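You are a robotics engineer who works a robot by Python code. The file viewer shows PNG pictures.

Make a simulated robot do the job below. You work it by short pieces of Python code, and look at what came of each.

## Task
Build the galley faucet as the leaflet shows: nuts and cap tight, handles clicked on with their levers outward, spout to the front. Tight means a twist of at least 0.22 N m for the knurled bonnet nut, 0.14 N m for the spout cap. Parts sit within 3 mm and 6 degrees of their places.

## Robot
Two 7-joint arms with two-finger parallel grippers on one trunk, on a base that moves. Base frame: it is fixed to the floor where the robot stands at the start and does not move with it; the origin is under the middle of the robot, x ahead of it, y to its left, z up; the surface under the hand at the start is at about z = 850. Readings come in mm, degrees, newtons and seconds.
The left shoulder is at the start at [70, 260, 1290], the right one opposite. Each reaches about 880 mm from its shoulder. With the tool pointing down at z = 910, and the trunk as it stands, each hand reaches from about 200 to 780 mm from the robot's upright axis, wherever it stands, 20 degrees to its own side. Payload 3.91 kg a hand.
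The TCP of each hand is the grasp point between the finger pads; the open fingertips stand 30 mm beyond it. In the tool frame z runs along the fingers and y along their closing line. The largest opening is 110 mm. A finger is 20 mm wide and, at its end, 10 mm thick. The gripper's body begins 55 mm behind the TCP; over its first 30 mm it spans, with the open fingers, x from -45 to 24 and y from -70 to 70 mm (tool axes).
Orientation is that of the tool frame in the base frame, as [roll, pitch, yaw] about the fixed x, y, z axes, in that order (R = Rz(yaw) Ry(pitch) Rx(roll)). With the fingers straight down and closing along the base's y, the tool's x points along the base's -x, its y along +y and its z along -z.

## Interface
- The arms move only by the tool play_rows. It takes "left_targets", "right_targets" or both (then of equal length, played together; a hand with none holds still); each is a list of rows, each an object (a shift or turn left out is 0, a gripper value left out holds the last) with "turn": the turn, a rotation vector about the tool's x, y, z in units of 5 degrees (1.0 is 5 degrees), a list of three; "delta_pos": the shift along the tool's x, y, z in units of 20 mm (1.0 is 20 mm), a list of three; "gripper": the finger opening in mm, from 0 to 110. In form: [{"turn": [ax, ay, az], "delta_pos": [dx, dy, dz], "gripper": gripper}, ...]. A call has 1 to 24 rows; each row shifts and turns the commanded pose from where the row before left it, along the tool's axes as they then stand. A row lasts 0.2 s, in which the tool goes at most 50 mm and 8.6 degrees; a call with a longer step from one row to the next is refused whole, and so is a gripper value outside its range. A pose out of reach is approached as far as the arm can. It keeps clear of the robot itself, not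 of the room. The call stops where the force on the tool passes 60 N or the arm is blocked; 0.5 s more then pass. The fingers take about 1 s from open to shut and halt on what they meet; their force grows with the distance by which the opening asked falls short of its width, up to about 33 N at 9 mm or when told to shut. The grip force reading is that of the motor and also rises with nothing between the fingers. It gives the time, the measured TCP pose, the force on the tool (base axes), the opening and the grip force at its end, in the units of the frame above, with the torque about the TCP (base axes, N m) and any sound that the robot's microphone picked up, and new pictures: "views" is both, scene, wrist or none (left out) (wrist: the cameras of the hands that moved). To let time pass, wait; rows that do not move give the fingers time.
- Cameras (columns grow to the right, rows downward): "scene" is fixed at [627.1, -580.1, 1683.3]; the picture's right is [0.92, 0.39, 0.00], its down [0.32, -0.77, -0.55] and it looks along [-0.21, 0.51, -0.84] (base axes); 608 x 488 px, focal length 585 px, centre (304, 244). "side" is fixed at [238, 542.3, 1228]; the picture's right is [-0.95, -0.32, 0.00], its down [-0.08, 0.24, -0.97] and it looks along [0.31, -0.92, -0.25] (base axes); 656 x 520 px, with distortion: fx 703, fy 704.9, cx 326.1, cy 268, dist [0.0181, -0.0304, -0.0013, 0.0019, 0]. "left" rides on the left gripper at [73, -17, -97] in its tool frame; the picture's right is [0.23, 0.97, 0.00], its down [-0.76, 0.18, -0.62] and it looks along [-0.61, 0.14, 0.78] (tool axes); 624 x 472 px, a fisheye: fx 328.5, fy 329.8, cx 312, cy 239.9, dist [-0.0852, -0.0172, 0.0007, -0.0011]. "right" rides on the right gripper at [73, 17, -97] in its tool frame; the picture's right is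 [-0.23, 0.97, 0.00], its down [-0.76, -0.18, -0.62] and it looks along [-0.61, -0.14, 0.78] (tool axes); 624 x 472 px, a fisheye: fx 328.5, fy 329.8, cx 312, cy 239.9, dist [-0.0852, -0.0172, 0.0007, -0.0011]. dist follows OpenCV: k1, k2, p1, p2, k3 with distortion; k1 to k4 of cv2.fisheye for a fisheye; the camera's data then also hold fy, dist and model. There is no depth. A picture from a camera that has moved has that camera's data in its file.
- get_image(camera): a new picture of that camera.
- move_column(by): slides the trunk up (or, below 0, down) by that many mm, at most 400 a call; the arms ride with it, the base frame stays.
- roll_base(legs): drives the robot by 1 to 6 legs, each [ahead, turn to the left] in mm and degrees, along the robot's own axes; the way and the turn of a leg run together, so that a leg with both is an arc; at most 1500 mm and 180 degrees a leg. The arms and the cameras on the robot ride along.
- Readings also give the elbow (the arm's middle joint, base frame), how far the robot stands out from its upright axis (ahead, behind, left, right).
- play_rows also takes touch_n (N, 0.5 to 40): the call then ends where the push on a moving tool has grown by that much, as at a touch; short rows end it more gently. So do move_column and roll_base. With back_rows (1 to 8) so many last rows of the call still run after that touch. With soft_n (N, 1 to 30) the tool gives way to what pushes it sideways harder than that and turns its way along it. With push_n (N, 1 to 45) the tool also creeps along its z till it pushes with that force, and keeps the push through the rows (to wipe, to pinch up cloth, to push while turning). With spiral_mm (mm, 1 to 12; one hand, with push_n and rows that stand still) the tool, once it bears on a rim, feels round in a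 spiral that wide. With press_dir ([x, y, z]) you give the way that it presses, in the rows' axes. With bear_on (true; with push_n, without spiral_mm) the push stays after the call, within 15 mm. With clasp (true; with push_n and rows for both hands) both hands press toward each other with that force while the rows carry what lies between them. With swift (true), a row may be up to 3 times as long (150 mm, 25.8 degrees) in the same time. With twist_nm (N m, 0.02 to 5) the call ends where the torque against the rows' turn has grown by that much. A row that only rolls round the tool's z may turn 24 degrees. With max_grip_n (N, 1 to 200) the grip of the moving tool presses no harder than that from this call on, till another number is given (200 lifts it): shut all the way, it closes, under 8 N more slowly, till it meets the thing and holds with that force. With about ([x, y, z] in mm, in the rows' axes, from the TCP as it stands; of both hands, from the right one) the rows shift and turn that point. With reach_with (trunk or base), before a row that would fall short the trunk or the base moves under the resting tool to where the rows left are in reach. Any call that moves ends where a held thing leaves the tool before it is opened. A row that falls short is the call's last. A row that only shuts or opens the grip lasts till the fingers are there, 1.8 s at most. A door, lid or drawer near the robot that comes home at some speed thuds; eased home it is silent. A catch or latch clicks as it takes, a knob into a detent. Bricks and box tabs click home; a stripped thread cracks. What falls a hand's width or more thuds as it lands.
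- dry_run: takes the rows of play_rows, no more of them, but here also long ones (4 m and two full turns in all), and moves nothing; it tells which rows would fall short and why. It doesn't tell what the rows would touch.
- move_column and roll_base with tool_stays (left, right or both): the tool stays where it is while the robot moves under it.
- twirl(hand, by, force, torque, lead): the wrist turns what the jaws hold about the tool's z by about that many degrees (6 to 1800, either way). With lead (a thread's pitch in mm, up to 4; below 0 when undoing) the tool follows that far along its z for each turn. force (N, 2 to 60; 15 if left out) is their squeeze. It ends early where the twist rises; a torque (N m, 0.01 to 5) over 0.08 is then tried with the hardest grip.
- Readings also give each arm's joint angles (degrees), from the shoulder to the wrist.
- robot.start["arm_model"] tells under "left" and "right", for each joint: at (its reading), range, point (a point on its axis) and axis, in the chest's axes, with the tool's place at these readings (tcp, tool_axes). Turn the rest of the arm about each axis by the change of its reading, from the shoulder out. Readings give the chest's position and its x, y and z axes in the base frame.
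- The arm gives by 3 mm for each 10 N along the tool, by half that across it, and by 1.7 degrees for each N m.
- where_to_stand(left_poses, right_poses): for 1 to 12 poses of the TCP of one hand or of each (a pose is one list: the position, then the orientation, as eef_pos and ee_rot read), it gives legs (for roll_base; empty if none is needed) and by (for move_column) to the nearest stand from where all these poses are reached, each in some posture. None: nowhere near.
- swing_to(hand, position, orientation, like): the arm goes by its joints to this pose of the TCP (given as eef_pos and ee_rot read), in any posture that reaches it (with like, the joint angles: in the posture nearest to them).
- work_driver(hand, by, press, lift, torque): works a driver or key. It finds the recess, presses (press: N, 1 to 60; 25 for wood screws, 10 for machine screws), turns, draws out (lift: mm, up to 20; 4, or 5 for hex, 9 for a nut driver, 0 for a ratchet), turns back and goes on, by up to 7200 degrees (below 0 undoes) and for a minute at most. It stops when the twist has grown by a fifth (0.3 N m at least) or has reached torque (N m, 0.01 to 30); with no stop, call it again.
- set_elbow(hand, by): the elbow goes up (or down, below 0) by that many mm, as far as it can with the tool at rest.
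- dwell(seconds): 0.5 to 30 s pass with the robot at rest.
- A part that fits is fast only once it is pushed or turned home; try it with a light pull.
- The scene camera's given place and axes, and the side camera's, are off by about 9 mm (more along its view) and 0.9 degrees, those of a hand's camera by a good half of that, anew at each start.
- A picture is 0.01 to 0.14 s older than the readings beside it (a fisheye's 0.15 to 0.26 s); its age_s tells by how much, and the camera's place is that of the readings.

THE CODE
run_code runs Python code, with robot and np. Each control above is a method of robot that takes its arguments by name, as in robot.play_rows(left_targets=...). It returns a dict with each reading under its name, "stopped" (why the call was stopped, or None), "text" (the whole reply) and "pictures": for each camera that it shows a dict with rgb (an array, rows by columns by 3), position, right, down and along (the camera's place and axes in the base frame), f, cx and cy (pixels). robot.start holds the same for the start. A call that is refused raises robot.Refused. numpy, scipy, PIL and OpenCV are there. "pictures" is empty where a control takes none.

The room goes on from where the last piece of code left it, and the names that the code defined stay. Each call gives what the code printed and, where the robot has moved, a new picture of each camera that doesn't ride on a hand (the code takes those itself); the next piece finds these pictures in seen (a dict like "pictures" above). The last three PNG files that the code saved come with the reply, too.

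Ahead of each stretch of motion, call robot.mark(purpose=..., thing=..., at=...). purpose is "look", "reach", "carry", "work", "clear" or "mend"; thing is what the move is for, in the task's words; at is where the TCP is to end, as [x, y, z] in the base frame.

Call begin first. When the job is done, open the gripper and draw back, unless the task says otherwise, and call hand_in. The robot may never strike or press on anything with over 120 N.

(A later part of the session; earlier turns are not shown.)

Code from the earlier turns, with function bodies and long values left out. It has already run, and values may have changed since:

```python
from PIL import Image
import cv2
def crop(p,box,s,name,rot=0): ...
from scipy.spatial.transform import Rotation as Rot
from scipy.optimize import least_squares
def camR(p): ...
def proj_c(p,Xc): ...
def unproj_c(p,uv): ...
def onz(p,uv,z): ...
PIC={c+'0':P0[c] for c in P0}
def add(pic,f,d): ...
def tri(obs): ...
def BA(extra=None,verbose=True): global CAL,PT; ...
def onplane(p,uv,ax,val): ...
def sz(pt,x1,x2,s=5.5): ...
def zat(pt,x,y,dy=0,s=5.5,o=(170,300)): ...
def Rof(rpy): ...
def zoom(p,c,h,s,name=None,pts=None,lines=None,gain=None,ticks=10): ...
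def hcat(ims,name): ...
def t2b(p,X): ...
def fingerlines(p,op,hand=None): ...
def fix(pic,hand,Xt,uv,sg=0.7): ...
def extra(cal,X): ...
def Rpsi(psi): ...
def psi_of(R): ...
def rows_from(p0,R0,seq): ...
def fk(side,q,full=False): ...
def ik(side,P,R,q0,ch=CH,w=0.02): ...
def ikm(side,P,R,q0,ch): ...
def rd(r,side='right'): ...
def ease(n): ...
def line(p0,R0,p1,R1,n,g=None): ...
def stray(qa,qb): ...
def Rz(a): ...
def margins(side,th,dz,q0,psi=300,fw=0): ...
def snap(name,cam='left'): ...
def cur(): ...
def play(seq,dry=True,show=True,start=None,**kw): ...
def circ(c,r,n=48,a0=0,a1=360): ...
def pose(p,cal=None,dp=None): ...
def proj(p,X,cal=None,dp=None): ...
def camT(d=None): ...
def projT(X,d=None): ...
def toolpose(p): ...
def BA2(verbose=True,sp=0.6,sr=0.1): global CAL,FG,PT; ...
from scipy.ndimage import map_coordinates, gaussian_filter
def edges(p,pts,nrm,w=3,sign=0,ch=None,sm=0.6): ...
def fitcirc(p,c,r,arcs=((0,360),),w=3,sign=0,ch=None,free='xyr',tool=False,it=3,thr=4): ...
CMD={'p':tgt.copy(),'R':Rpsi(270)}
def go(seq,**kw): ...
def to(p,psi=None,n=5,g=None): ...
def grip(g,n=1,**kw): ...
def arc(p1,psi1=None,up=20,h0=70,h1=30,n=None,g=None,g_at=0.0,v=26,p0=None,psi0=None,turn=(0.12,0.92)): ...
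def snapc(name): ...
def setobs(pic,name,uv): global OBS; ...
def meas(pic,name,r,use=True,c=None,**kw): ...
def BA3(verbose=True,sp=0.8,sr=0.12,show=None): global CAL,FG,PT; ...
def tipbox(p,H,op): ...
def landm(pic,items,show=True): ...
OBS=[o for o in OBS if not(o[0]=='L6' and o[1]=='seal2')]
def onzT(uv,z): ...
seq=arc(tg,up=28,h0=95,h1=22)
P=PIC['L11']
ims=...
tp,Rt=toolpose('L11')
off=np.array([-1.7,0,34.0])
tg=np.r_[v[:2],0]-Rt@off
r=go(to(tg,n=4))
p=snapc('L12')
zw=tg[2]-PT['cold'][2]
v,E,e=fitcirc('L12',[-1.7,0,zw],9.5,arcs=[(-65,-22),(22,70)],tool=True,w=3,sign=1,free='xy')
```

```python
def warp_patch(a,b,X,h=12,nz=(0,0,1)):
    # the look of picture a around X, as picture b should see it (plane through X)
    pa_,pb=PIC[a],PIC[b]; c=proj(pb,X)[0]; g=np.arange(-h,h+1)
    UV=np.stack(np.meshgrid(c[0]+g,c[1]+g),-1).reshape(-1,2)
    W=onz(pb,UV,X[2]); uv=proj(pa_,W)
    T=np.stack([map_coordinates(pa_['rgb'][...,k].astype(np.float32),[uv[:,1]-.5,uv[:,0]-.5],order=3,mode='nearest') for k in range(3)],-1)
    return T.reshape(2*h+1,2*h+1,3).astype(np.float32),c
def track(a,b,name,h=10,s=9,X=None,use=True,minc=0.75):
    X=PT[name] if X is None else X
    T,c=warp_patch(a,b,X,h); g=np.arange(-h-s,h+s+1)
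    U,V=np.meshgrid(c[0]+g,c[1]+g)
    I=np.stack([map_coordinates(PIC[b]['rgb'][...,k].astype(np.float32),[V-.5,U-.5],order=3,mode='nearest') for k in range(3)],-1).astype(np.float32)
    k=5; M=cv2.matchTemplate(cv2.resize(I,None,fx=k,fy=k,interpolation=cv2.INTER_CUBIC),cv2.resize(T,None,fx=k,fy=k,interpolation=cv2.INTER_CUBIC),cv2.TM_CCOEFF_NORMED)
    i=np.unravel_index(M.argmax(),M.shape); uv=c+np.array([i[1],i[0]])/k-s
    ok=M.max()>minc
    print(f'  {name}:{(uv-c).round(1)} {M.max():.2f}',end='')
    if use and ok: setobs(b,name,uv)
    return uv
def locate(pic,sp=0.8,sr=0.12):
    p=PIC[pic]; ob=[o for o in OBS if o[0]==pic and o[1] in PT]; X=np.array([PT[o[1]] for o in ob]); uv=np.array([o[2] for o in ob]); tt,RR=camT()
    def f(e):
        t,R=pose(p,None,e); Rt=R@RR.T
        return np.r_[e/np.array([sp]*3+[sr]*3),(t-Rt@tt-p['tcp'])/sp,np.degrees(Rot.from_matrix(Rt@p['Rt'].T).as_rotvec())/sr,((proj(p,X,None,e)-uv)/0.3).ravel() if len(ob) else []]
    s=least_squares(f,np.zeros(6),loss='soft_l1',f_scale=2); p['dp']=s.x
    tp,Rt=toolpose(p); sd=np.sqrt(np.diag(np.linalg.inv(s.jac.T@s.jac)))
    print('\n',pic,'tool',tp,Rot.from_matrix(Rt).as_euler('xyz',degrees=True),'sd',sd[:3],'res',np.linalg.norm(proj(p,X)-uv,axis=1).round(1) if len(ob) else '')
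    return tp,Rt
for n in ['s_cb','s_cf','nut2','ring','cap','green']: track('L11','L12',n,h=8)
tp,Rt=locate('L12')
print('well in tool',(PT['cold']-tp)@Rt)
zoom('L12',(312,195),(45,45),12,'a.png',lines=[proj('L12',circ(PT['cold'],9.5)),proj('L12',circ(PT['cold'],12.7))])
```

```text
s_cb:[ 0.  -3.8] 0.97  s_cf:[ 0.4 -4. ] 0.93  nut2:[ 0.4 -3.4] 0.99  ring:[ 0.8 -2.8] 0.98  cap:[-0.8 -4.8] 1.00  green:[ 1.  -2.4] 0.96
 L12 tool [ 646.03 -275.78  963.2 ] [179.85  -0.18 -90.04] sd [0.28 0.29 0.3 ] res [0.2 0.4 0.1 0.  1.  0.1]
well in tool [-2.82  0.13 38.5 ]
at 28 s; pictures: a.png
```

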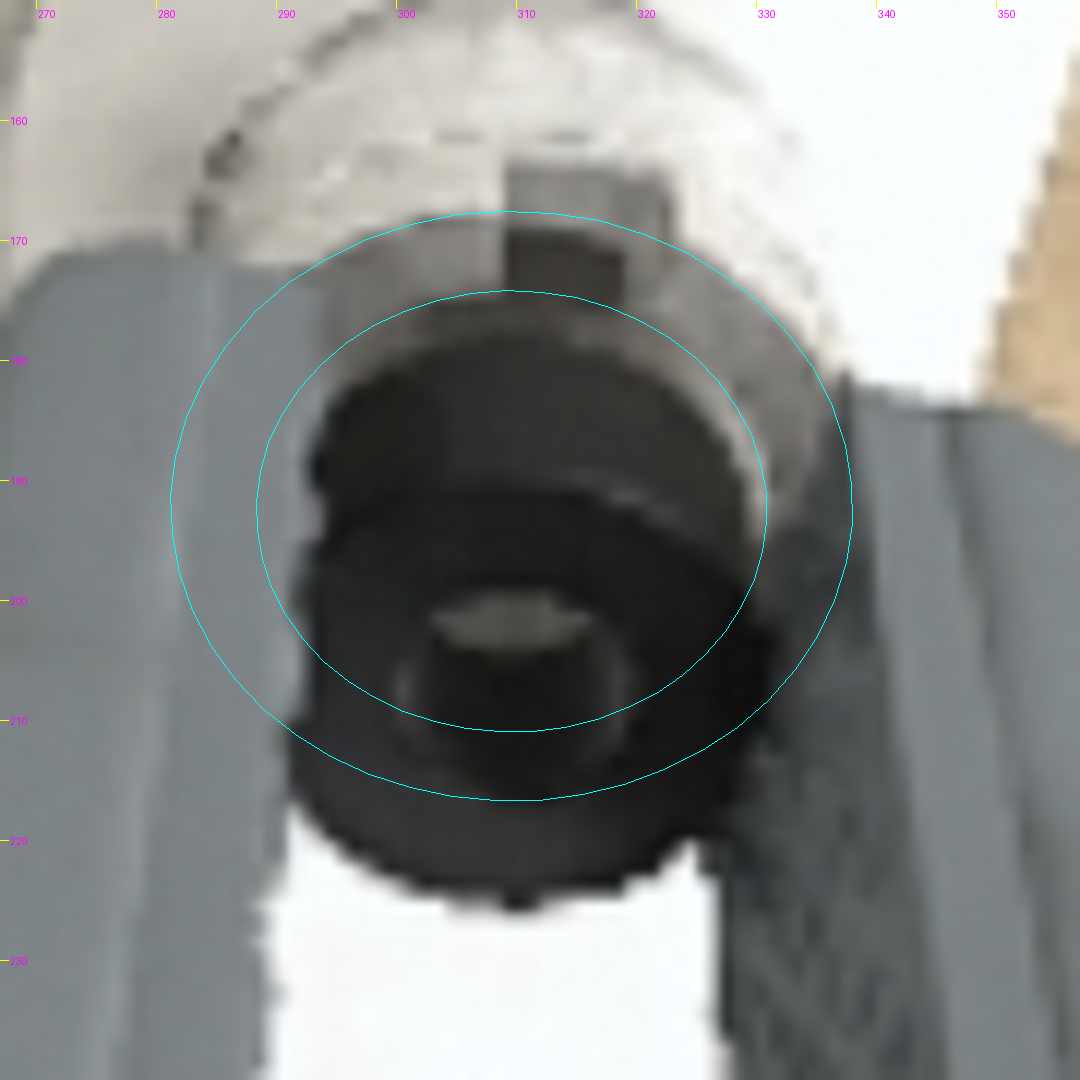

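```python
CMD['p']=tp.copy(); c=tp.copy()
d=np.array([-0.1,1.1,0])
seq=[(c+d+[0,0,-1.5],Rpsi(270),None),(c+d+[0,0,-3],Rpsi(270),None)]+[(c+d+[0,0,-3-1.0*k],Rpsi(270),None) for k in range(1,10)]
r=go(seq,touch_n=2.0)
p=snapc('L13'); snap('S13','side')
for n in ['s_cb','s_cf','nut2','ring','cap','green']: track('L12','L13',n,h=8)
tp,Rt=locate('L13'); print('well in tool',(PT['cold']-tp)@Rt)
zoom('L13',(312,195),(45,45),12,'a.png',lines=[proj('L13',circ(PT['cold'],9.5))])
zoom('S13',(232,305),(22,20),18,'b.png')
```

```text
t=29.9 pos=[645.4, -275.7, 956.4] rot=[179.9, -0.2, -89.9] F=[-0.3, 0.3, 0.0] T=[-0.01, 0.01, 0.0] op=16.5 gf=12.8 q=[95.8, 19.4, -123.8, 61.9, -63.4, 19.6, -88.3] stop=stopped in row 8 (left hand): the force on the tool changed by as much as was asked; the commanded pose now lies on the row's line, as far along as the tool got
   >> left joints allow a turn about the tool's z of: [100.0, -270.0]
   >> stopped in row 8 (left hand): the force on the tool changed by as much as was asked; the commanded pose now lies on the row's line, as far along as the tool got
L13 cam in tool [ 72.67 -17.6  -96.88] False
   cam-derived tool [ 645.77 -275.52  955.87] reading [ 645.4 -275.7  956.4] cmd [ 645.93 -274.68  951.2 ]
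  s_cb:[-0.6 -0.8] 0.98  s_cf:[-0.6 -0.8] 0.97  nut2:[-0.2 -0.6] 0.99  ring:[-0.2 -0.4] 0.98  cap:[-0.8 -0.6] 1.00  green:[-0.2 -0.2] 0.99
 L13 tool [ 645.26 -275.17  956.09] [179.87  -0.16 -90.01] sd [0.25 0.26 0.27] res [0.1 0.1 0.1 0.1 0.3 0.1]
well in tool [-2.17 -0.62 31.39]
at 30 s; pictures: scene, side, a.png, b.png
```

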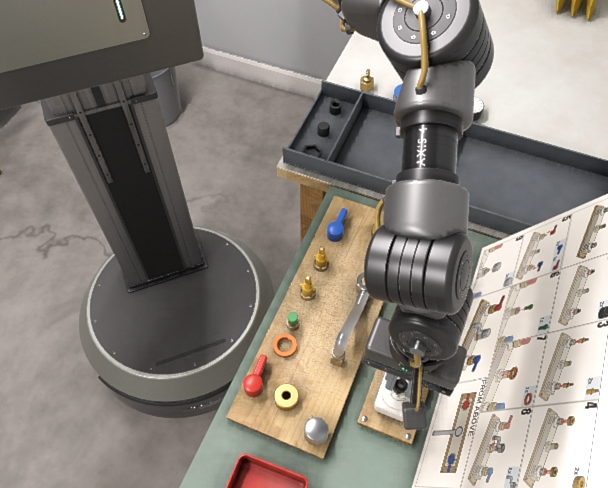

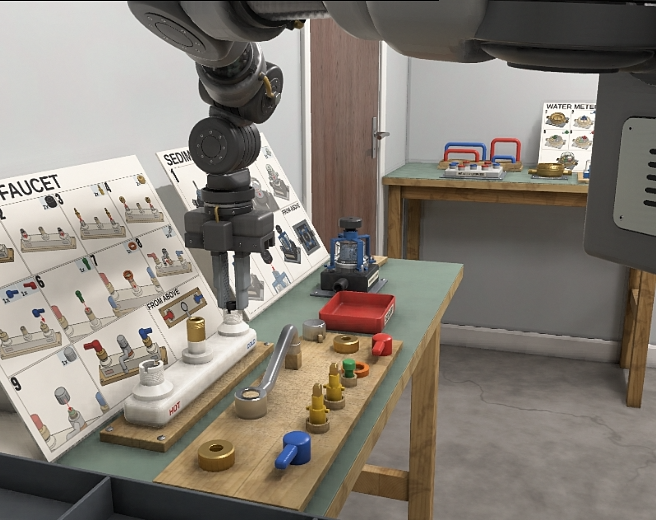

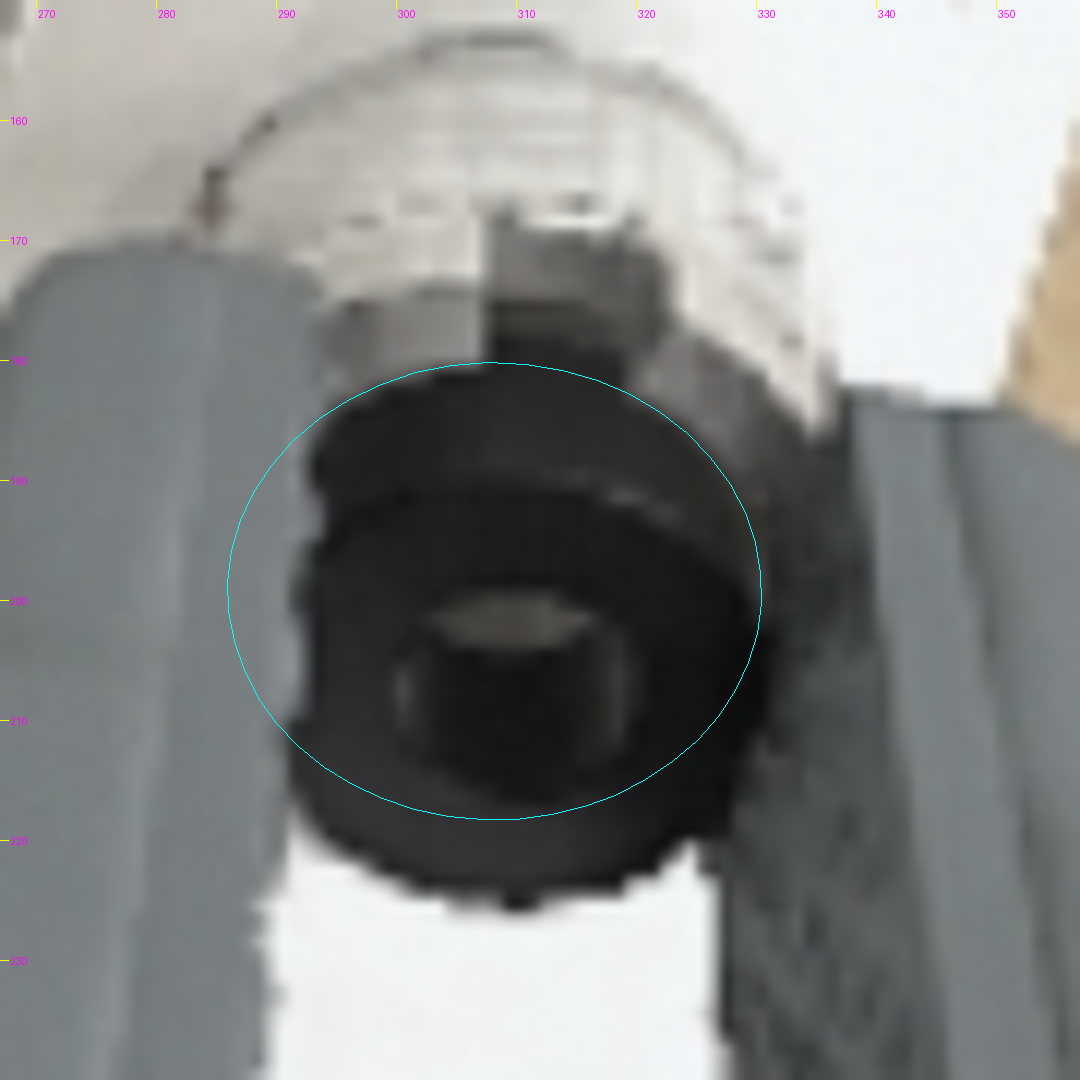

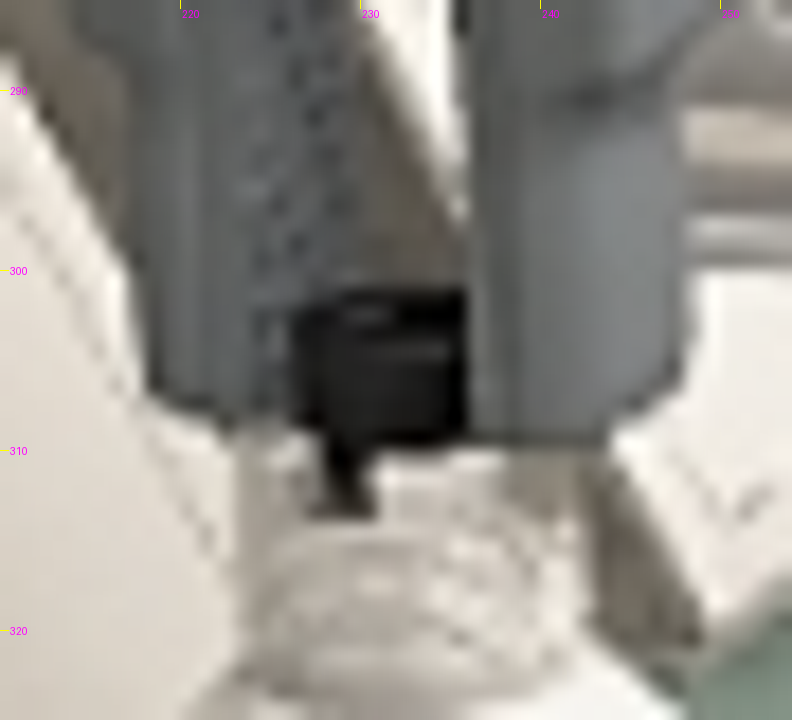

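```python
CMD['p']=tp.copy()
robot.mark(purpose='clear',thing='second seal',at=tp.round(1).tolist())
r=grip(25,n=2)
p=snapc('L14'); p['dp']=PIC['L13']['dp'].copy()
v,E,e=fitcirc('L14',[-2.2,-.6,31.4],9.5,arcs=[(-85,-25),(25,90),(110,160),(200,250)],tool=True,w=2); print('well in tool',v,e)
zoom('L14',(312,195),(45,45),12,'a.png',pts=E)
```

```text
t=30.7 pos=[643.9, -273.5, 955.7] rot=[179.9, -0.2, -89.9] F=[-0.5, -0.2, 0.6] T=[0.01, 0.02, -0.02] op=24.2 gf=0.0 q=[95.8, 19.5, -123.8, 62.2, -63.4, 19.4, -88.1] stop=None
   >> left joints allow a turn about the tool's z of: [100.0, -270.0]
L14 cam in tool [ 74.37 -19.1  -97.37] False
   cam-derived tool [ 645.55 -275.04  955.7 ] reading [ 643.9 -273.5  955.7] cmd [ 645.26 -275.17  956.09]
well in tool [-1.58 -0.7  31.4   9.58] 0.050767633606069396
at 31 s; pictures: scene, side, a.png
```

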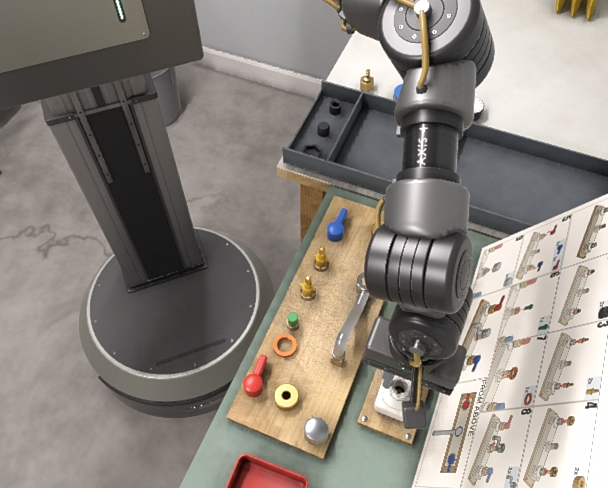

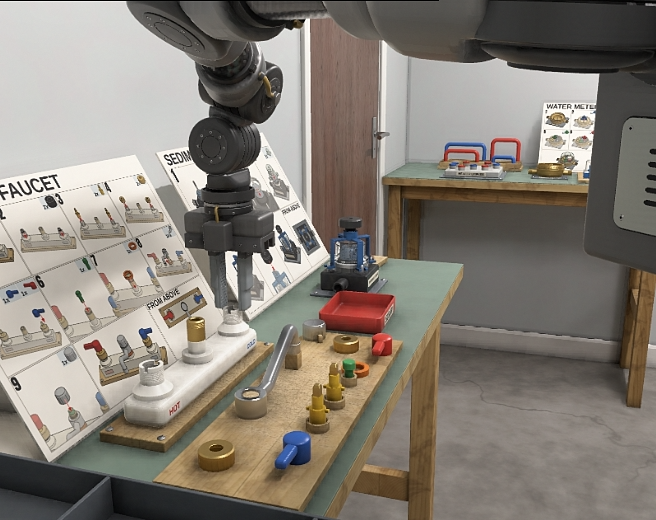

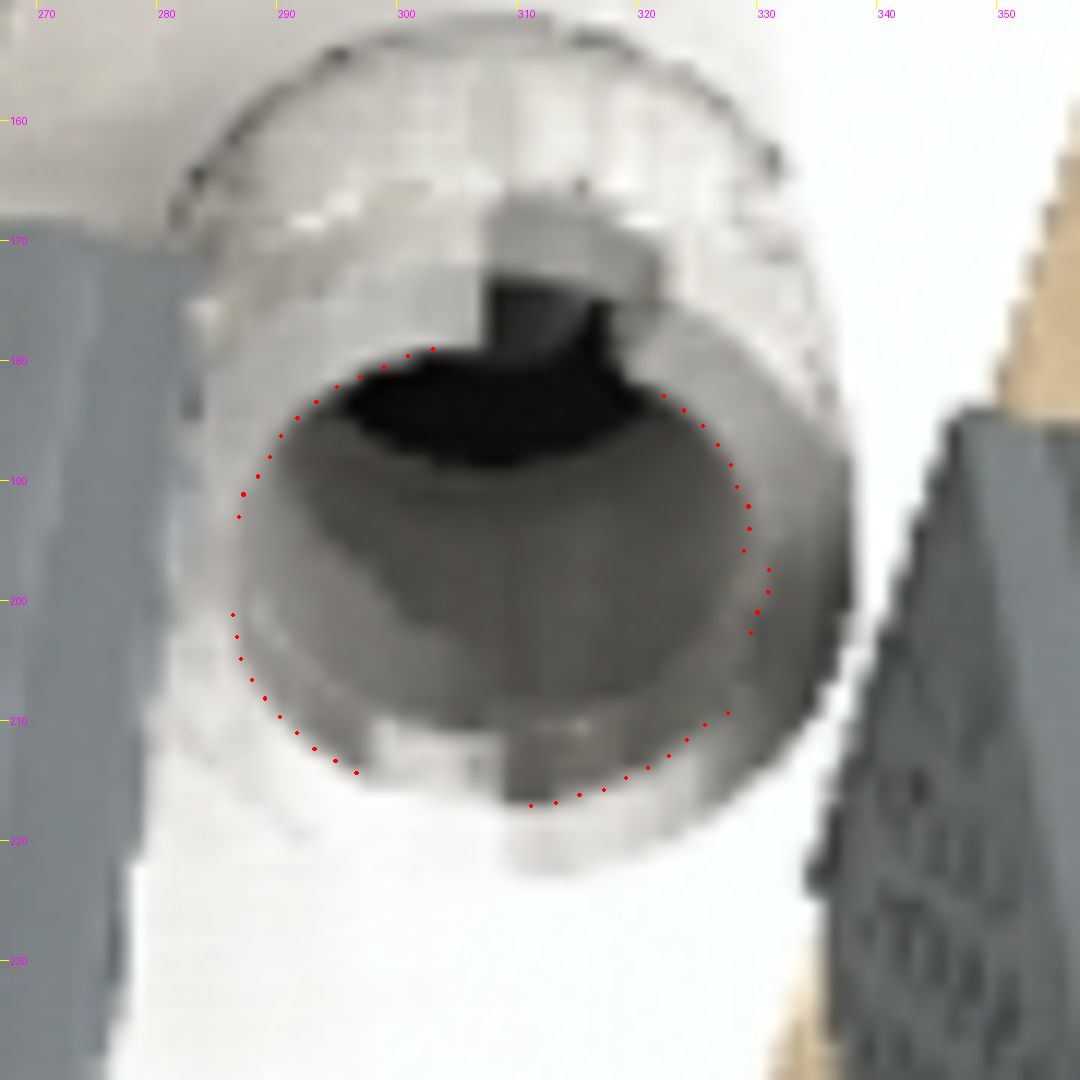

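```python
setobs('L14','cold',projT(v[:3])[0])
for n in ['s_cb','s_cf','nut2','ring','cap','green']: track('L13','L14',n,h=8)
locate('L14')
tg=np.r_[PT['stem2'][:2],956]
robot.mark(purpose='reach',thing='first stem',at=[463,-159,932.5])
seq=arc(tg,180,up=8,h0=50,h1=45); print(np.array([s[0] for s in seq]).round(0).tolist())
r=go(seq)
p=snapc('L15')
Image.fromarray(p['rgb']).resize((1248,944),Image.BICUBIC).save('a.png')
zoom('L15',(312,175),(50,55),10,'b.png',pts=proj('L15',PT['stem2']))
```

```text
s_cb:[ 0.2 -0.4] 0.97  s_cf:[ 0.2 -0.2] 0.98  nut2:[ 0.2 -0.2] 0.99  ring:[0.2 0. ] 0.99  cap:[ 0.2 -0.2] 1.00  green:[0.2 0. ] 0.99
 L14 tool [ 645.11 -274.43  955.84] [179.77  -0.18 -89.96] sd [0.21 0.24 0.23] res [0.2 0.1 0.1 0.1 0.1 0.1 0. ]
[[645.0, -275.0, 961.0], [645.0, -275.0, 969.0], [640.0, -272.0, 977.0], [632.0, -267.0, 984.0], [622.0, -260.0, 989.0], [609.0, -252.0, 992.0], [595.0, -243.0, 995.0], [580.0, -234.0, 996.0], [565.0, -224.0, 996.0], [549.0, -214.0, 995.0], [534.0, -204.0, 994.0], [519.0, -195.0, 991.0], [506.0, -186.0, 988.0], [493.0, -178.0, 984.0], [482.0, -171.0, 979.0], [474.0, -166.0, 974.0], [467.0, -162.0, 967.0], [464.0, -160.0, 961.0], [463.0, -159.0, 956.0]]
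t=35.0 pos=[461.3, -159.3, 955.9] rot=[-179.7, 0.1, 179.9] F=[0.1, 0.2, -0.4] T=[0.02, 0.01, 0.0] op=24.3 gf=0.1 q=[101.5, 29.5, -123.9, 120.8, -60.4, -5.5, -137.0] stop=None
   >> left joints allow a turn about the tool's z of: [30.0, -310.0]
L15 cam in tool [ 72.   -17.53 -97.14] False
   cam-derived tool [ 462.21 -159.85  955.64] reading [ 461.3 -159.3  955.9] cmd [ 463.06 -159.17  956.  ]
at 35 s; pictures: scene, side, a.png, b.png
```

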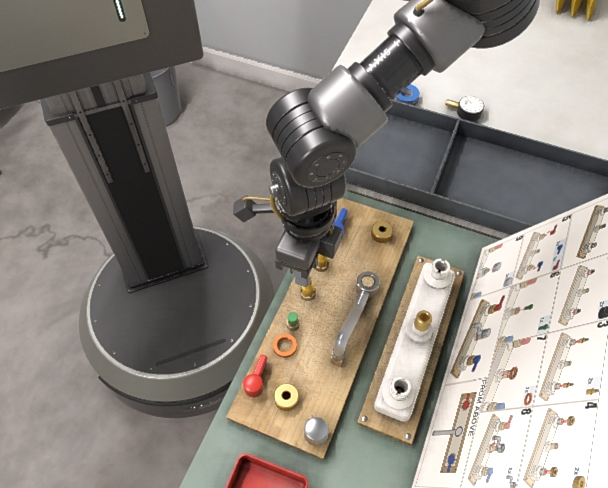

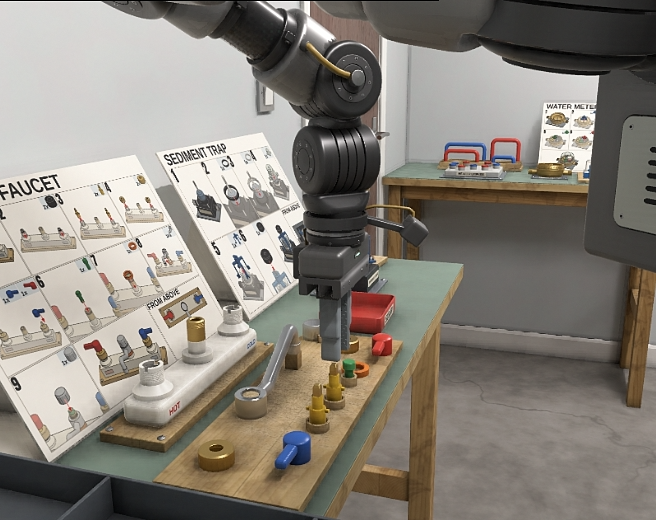

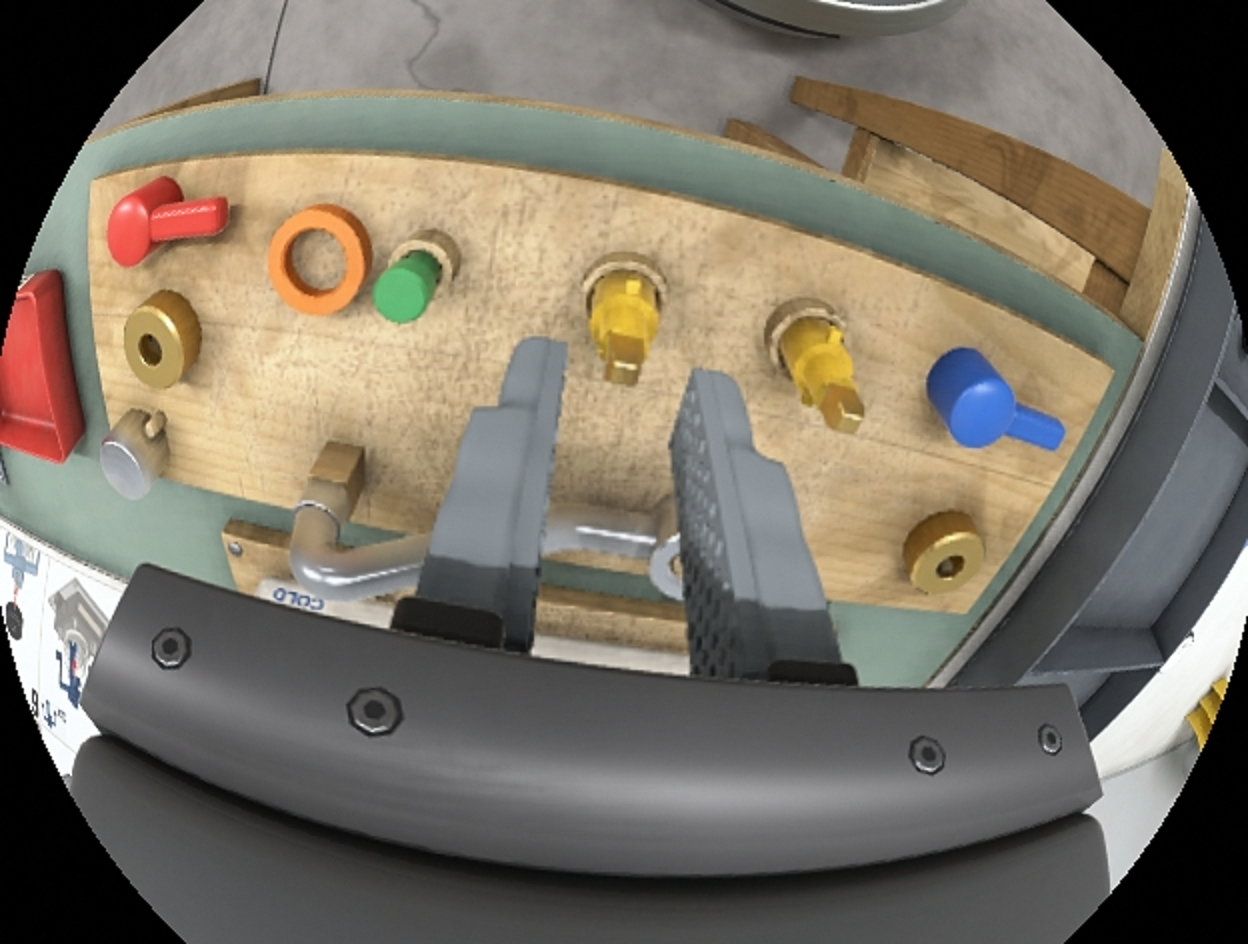

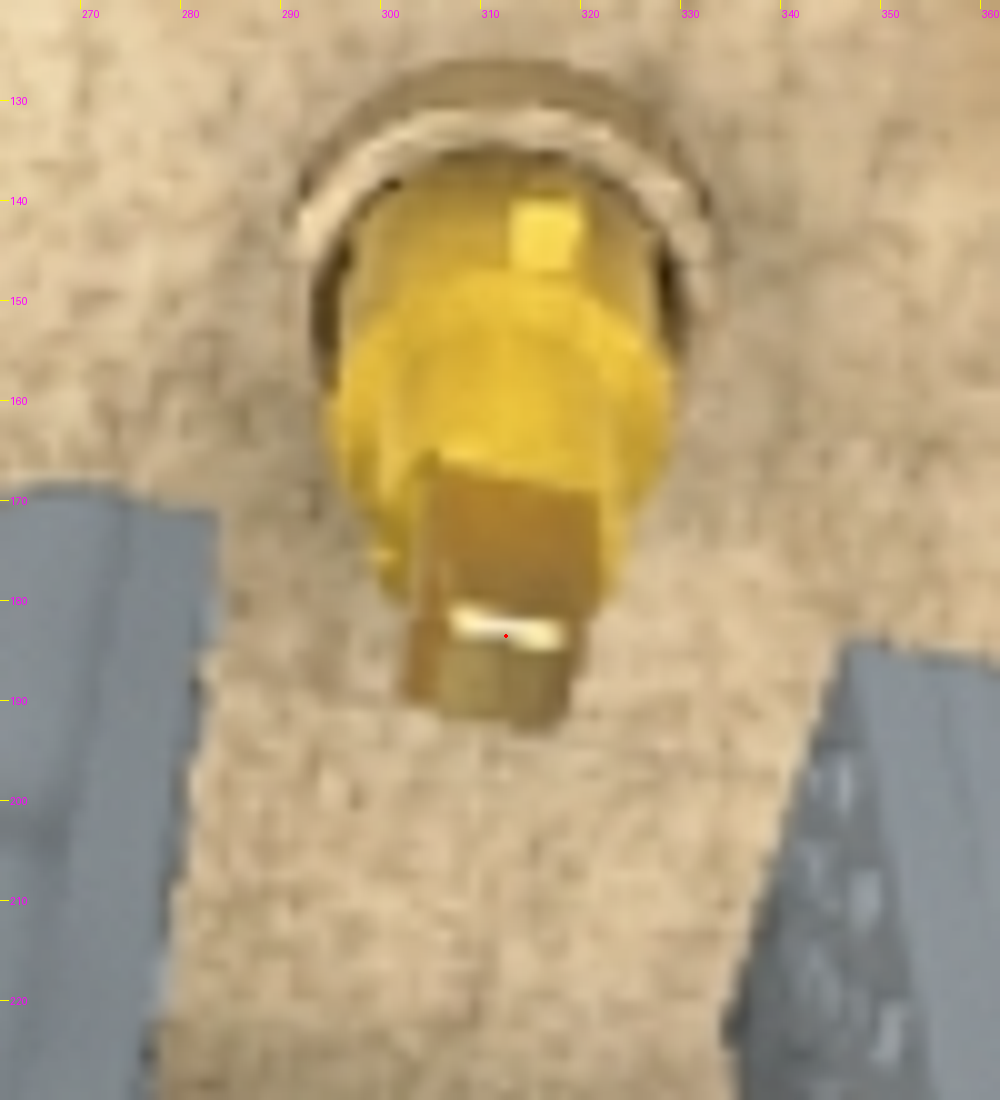

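```python
P=PIC['L15']
ims=[meas('L15','ring',11.4,c=onz(P,(159.5,130.5),PT['ring'][2]),w=2),
meas('L15','nut2',6.9,c=onz(P,(75.5,174),PT['nut2'][2]),w=2,sign=1),
meas('L15','nut1',6.9,c=onz(P,(475,283),PT['nut1'][2]),w=2,sign=1),
meas('L15','green',7.9,c=onz(P,(201,146.5),PT['green'][2]),w=2,arcs=[(-120,60)])]
hcat(ims,'a.png')
setobs('L15','stem2',(312.2,187.3))
hcat([zoom('L15',(422,207),14,10),zoom('L15',(490,205),24,6),zoom('L15',(65,113),24,6),zoom('L15',(61,233),20,7)],'b.png')
```

```text
L15 ring [ 466.91 -256.56  867.56   11.78] 0.09 [157.42 131.24]
L15 nut2 [ 501.45 -330.12  876.21    6.74] 0.09 [ 75.1  175.02]
L15 nut1 [537.68  -3.92 876.2    6.76] 0.14 [475.29 283.46]
L15 green [ 464.93 -219.56  890.1     7.95] 0.09 [200.06 148.5 ]
at 35 s; pictures: a.png, b.png
```

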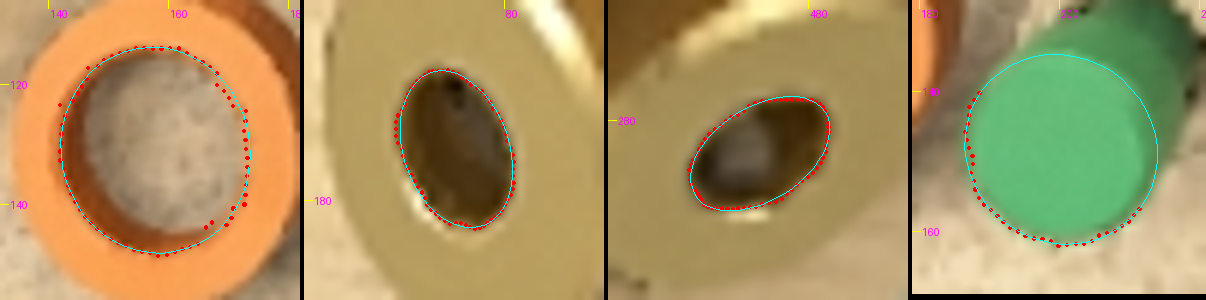

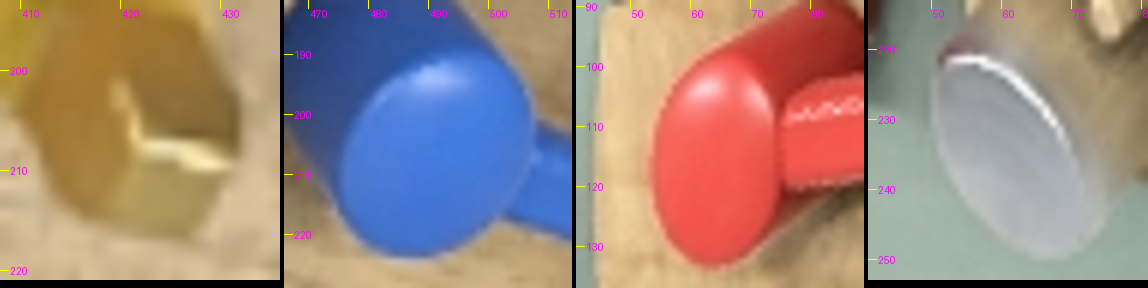

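```python
setobs('L15','stem1',(424.8,211.8));setobs('L15','blue',(491.2,207));setobs('L15','red',(63.6,116.3));setobs('L15','cap',(61.2,235.2))
BA3(show=['hot','cold','post','stem1','stem2','ring','green','hub','nut1','nut2','red','blue','cap','b_hf','b_cf'])
def sq(h,z): return np.array([[h,h,z],[-h,h,z],[-h,-h,z],[h,-h,z],[h,h,z]])
def stem_model():
    # origin at the tip, z up, lugs along x
    L=[sq(2.7,0),sq(4,-2.5),sq(4,-11.5),circ([0,0,-11.5],6),circ([0,0,-25],6),circ([0,0,-25],8.6),circ([0,0,-51],8.6)]
    for s in (1,-1): L.append(np.array([[s*8.5,1.75,-26.5],[s*12.5,1.75,-26.5],[s*12.5,-1.75,-26.5],[s*8.5,-1.75,-26.5]]))
    return L
def show(pic,c,h,s,model,org,R=np.eye(3),tool=False):
    f=projT if tool else (lambda X:proj(pic,X))
    return zoom(pic,c,h,s,lines=[f(org+np.array(l)@R.T) for l in model])
hcat([show('L15',(312,160),(25,40),12,stem_model(),PT['stem2']),show('L4',(375,165),(42,55),9,stem_model(),PT['stem2'])],'a.png')
hcat([show('L5',(545,170),(28,30),12,stem_model(),PT['stem1']),show('side0',(318,405),(18,28),14,stem_model(),PT['stem1'])],'b.png')
```

```text
left [ 1.12 -2.61  9.47  0.23 -0.31  0.65] [0.22 0.44 0.71 0.08 0.08 0.07] FG [ 0.84  9.81 29.98] [0.15 0.17 0.59] cost 133.7
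L1 tool [ 471.29 -144.33 1164.  ] [179.9   -0.03 171.77] dp [-0.72 -0.21 -0.3   0.01  0.01 -0.01] reading-true [-0.39  1.23 -0.6 ] cmd-true 
L11 tool [ 647.37 -271.64  979.33] [179.78  -0.16 -90.02] dp [-0.76  1.23 -0.63  0.02 -0.07  0.07] reading-true [-0.67  0.04  1.17] cmd-true [-1.74 -1.01  0.67]
L12 tool [ 646.07 -276.03  963.04] [179.83  -0.16 -90.01] dp [-0.66  2.14  0.3   0.01 -0.02 -0.03] reading-true [-0.47 -0.47 -1.14] cmd-true [-0.12  1.35 -2.44]
L13 tool [ 645.33 -275.41  955.98] [179.85  -0.15 -89.99] dp [-0.4   0.15  0.13 -0.01 -0.03  0.07] reading-true [ 0.07 -0.29  0.42] cmd-true [ 0.6   0.73 -4.78]
L14 tool [ 645.11 -274.66  955.73] [179.78  -0.17 -89.94] dp [-0.44  0.43  0.07 -0.02 -0.06  0.08] reading-true [-1.21  1.16 -0.03] cmd-true [ 0.15 -0.51  0.36]
L15 tool [ 461.16 -159.84  954.92] [-179.6     0.17  179.97] dp [-0.95 -0.2  -0.67  0.03  0.05  0.14] reading-true [0.14 0.54 0.98] cmd-true [1.9  0.67 1.08]
L2 tool [ 477.29 -131.48  950.36] [-179.87    0.22  -90.09] dp [ 0.26  0.82  0.72 -0.    0.   -0.09] reading-true [-0.49  0.28 -1.06] cmd-true 
L3 tool [ 478.99 -128.31  893.26] [179.99   0.14 -89.94] dp [-0.72  0.17  0.48 -0.02  0.1   0.05] reading-true [-0.19  0.31 -0.36] cmd-true [-0.24 -0.58 -0.06]
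L4 tool [ 479.04 -128.15  892.71] [-179.92   -0.23  -90.03] dp [ 1.23  0.02 -0.88 -0.04  0.08  0.13] reading-true [-0.24 -0.25  0.89] cmd-true [-0.29 -0.73  0.49]
L5 tool [648.38 -67.55 981.81] [-179.85   -0.23  -90.01] dp [ 1.12  0.43 -0.06 -0.02 -0.08  0.06] reading-true [0.02 0.85 1.49] cmd-true [-2.09 -1.4   1.19]
L6 tool [644.56 -68.09 960.13] [179.97  -0.23 -90.02] dp [-1.24 -0.43  0.6  -0.08  0.08  0.15] reading-true [ 0.44  0.09 -0.73] cmd-true [ 0.02  0.1  -1.13]
L8 tool [645.11 -68.56 955.12] [-179.94   -0.27  -90.  ] dp [ 0.41 -0.72 -0.44 -0.09  0.01  0.04] reading-true [-1.01  0.26  0.08] cmd-true [-0.11  0.36  0.18]
L9 tool [ 473.08 -188.31  932.1 ] [179.85  -0.26 -89.95] dp [-1.62  0.84  0.28 -0.02  0.02  0.14] reading-true [-0.18  0.81 -1.1 ] cmd-true [ 0.71  0.9  -2.1 ]
left0 tool [ 455.87   31.87 1192.52] [-180.     -0.17  179.91] dp [-0.21  0.99 -0.49  0.05  0.26 -0.11] reading-true [-1.27  0.73  0.18] cmd-true 
b_cf [ 431.55 -385.78  860.1 ] [0.53 0.6  0.95] 0.2 0.4 0.1 0.5 0.5
b_hf [431.95  43.61 860.2 ] [0.54 0.64 0.96] 0.3 0.2 0.3 0.6
blue [463.3  -37.35 882.03] [0.35 0.42 0.82] 0.2 0.2 0.1 1.1 0.2 0.2 0.3 0.4
cap [ 557.98 -358.54  883.  ] [0.39 0.43 0.84] 0.3 0.5 0.5 0.3 0.5 0.5 0.8 0.2 0.2 0.1
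cold [ 645.81 -273.34  924.61] [0.31 0.43 0.84] 0.2 0.2 0.8 0.2 0.2 0.1 0.1
green [ 463.39 -219.02  890.26] [0.29 0.35 0.81] 0.6 0.2 0.8 0.3 0.2 0.5 0.1 0.3 0.0 0.1 0.1 0.4
hot [645.65 -69.19 924.51] [0.31 0.4  0.84] 0.5 0.4 0.8 0.4 0.3 0.3 0.2 0.1
hub [ 547.43 -113.07  884.04] [0.26 0.33 0.8 ] 0.1 0.2 0.2 0.3 0.2 0.2 0.6 0.5 0.2 0.5 0.1 0.1
nut1 [535.84  -4.15 876.14] [0.36 0.42 0.81] 0.4 0.2 0.2 0.1 0.3 0.2 0.2 0.1 0.1
nut2 [ 500.3  -329.4   876.06] [0.39 0.41 0.8 ] 0.5 0.6 0.6 0.3 0.3 0.1 0.1 0.1 0.1 0.2
post [ 645.61 -171.2   942.58] [0.31 0.41 0.93] 0.2 0.6 0.6
red [ 450.07 -333.25  882.16] [0.43 0.55 0.84] 0.8 0.4 0.5 0.6 0.1 0.2
ring [ 465.87 -256.11  867.42] [0.33 0.37 0.82] 0.3 0.4 0.7 0.4 0.2 0.2 0.0 0.1 0.1 0.4
stem1 [ 463.04 -101.28  911.82] [0.3  0.36 0.8 ] 0.3 0.3 0.4 1.2 0.4 0.3 0.3 0.5
stem2 [ 463.16 -159.19  911.84] [0.27 0.33 0.79] 0.4 0.2 1.0 0.4 0.5 0.5 0.1 0.1 0.3 0.4 0.6
at 35 s; pictures: a.png, b.png
```

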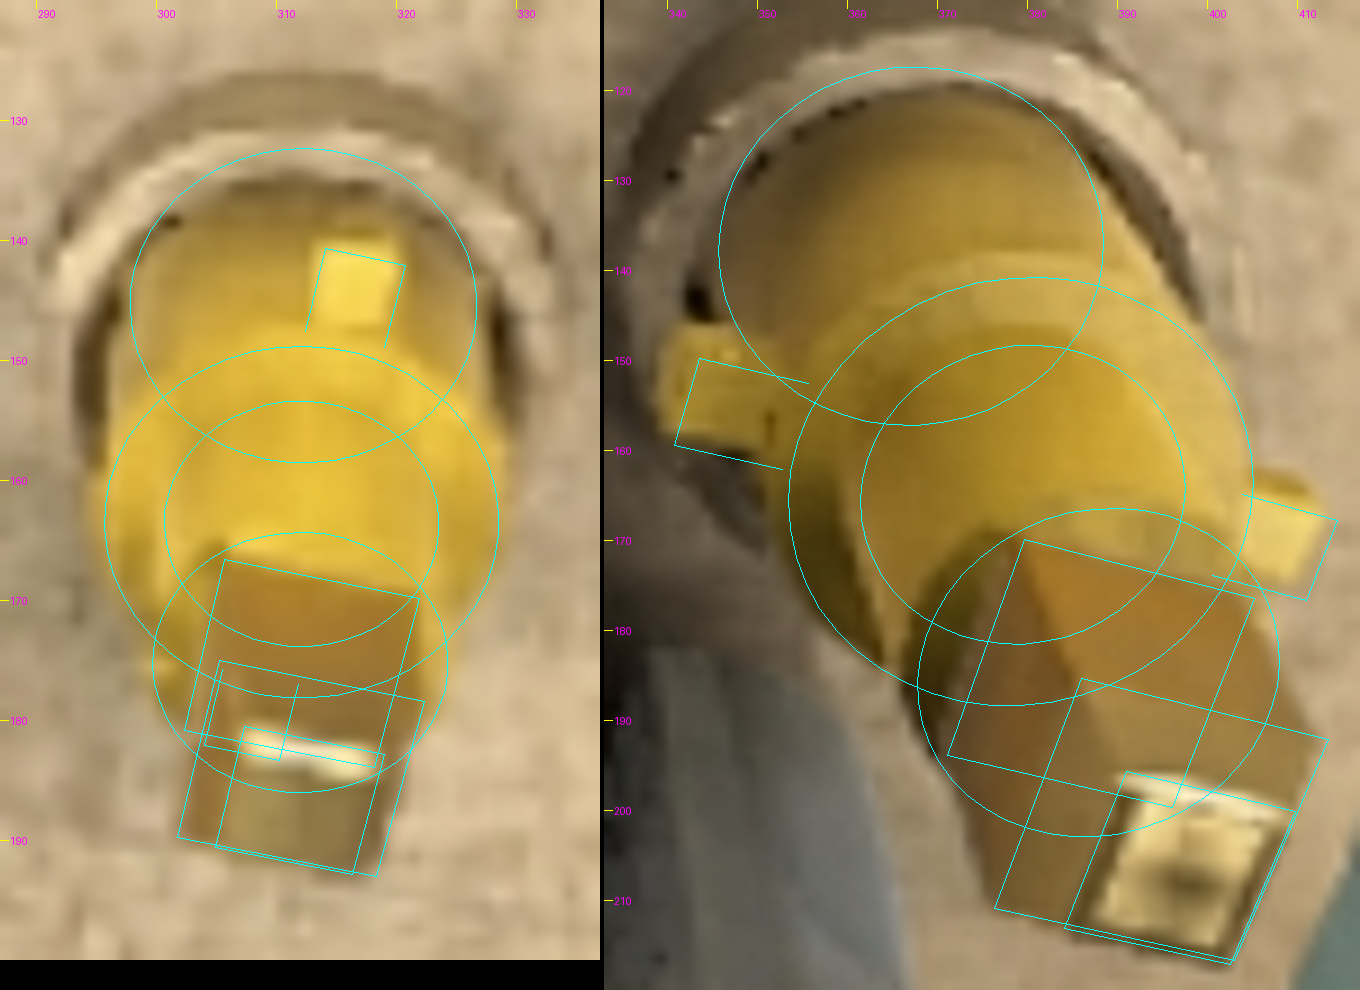

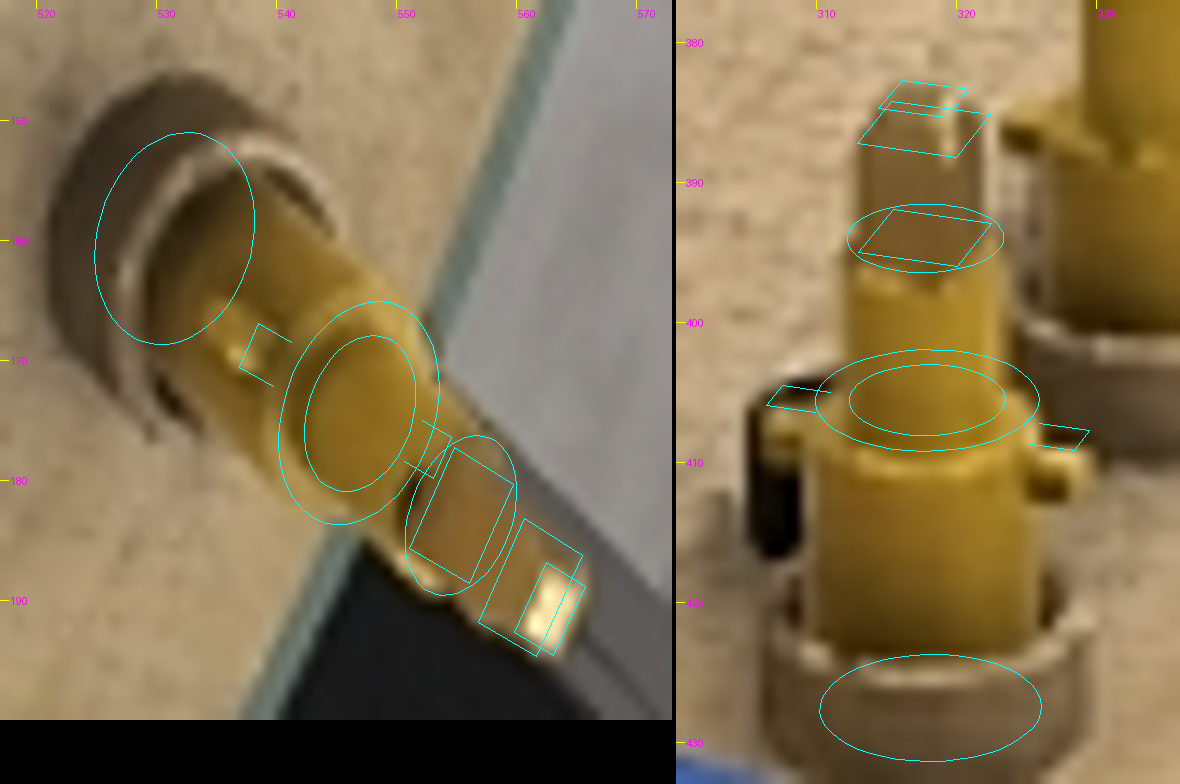

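```python
def stem_model():
    L=[sq(2.7,0),sq(4,-2.5),sq(4,-12),circ([0,0,-12],6),circ([0,0,-26.3],6),circ([0,0,-26.3],8.9),circ([0,0,-51.3],8.9)]
    for s in (1,-1): L.append(np.array([[s*8.8,1.65,-28],[s*12.5,1.65,-28],[s*12.5,-1.65,-28],[s*8.8,-1.65,-28]]))
    return L
tp,Rt=toolpose('L15'); CMD['p']=0.3*CMD['p']+0.7*tp
tg=np.r_[PT['stem2'][:2],931.6]
r=go(to(tg,n=4,g=18))
p=snapc('L16')
for n in ['ring','nut2','nut1','green','blue','red','stem1']: track('L15','L16',n,h=9)
tp,Rt=locate('L16'); print('stem in tool',(PT['stem2']-tp)@Rt)
assert abs(((PT['stem2']-tp)@Rt)[1])<1.2 and tp[2]>930.3
r=grip(0,max_grip_n=200)
p=snapc('L17')
Fl=np.diag([1,-1,-1.])
hcat([show('L16',(312,180),(30,50),10,stem_model(),PT['stem2']),zoom('L17',(312,180),(30,50),10)],'a.png')
```

```text
t=36.5 pos=[462.7, -158.4, 932.6] rot=[-179.7, 0.2, -180.0] F=[0.1, -0.1, 0.2] T=[-0.02, 0.0, 0.0] op=19.8 gf=0.1 q=[98.3, 29.3, -124.7, 118.6, -59.3, -7.8, -139.0] stop=None
   >> left joints allow a turn about the tool's z of: [30.0, -310.0]
L16 cam in tool [ 71.86 -17.71 -97.56] False
   cam-derived tool [ 463.52 -158.84  932.65] reading [ 462.7 -158.4  932.6] cmd [ 463.16 -159.19  931.6 ]
  ring:[-0.8  1. ] 0.99  nut2:[-1.2  1.6] 0.98  nut1:[-0.2  2. ] 0.96  green:[-1.6  2.8] 0.38  blue:[0.6 1.8] 0.96  red:[-1.2  1. ] 0.98  stem1:[0.  2.6] 0.95
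 L16 tool [ 463.13 -158.69  931.39] [-179.75    0.14  179.96] sd [0.2  0.26 0.18] res [0.4 0.5 0.3 0.3 0.1 0.1]
stem in tool [ 0.02 -0.41 19.55]
t=37.3 pos=[462.9, -158.2, 932.8] rot=[-179.7, 0.2, -180.0] F=[0.0, -0.2, -0.8] T=[0.04, 0.0, -0.05] op=6.9 gf=33.1 q=[98.4, 29.3, -124.7, 118.6, -59.3, -7.7, -138.9] stop=None
   >> left joints allow a turn about the tool's z of: [30.0, -310.0]
L17 cam in tool [ 71.86 -17.81 -97.36] False
   cam-derived tool [ 463.55 -158.55  932.55] reading [ 462.9 -158.2  932.8] cmd [ 463.16 -159.19  931.6 ]
at 37 s; pictures: scene, side, a.png
```

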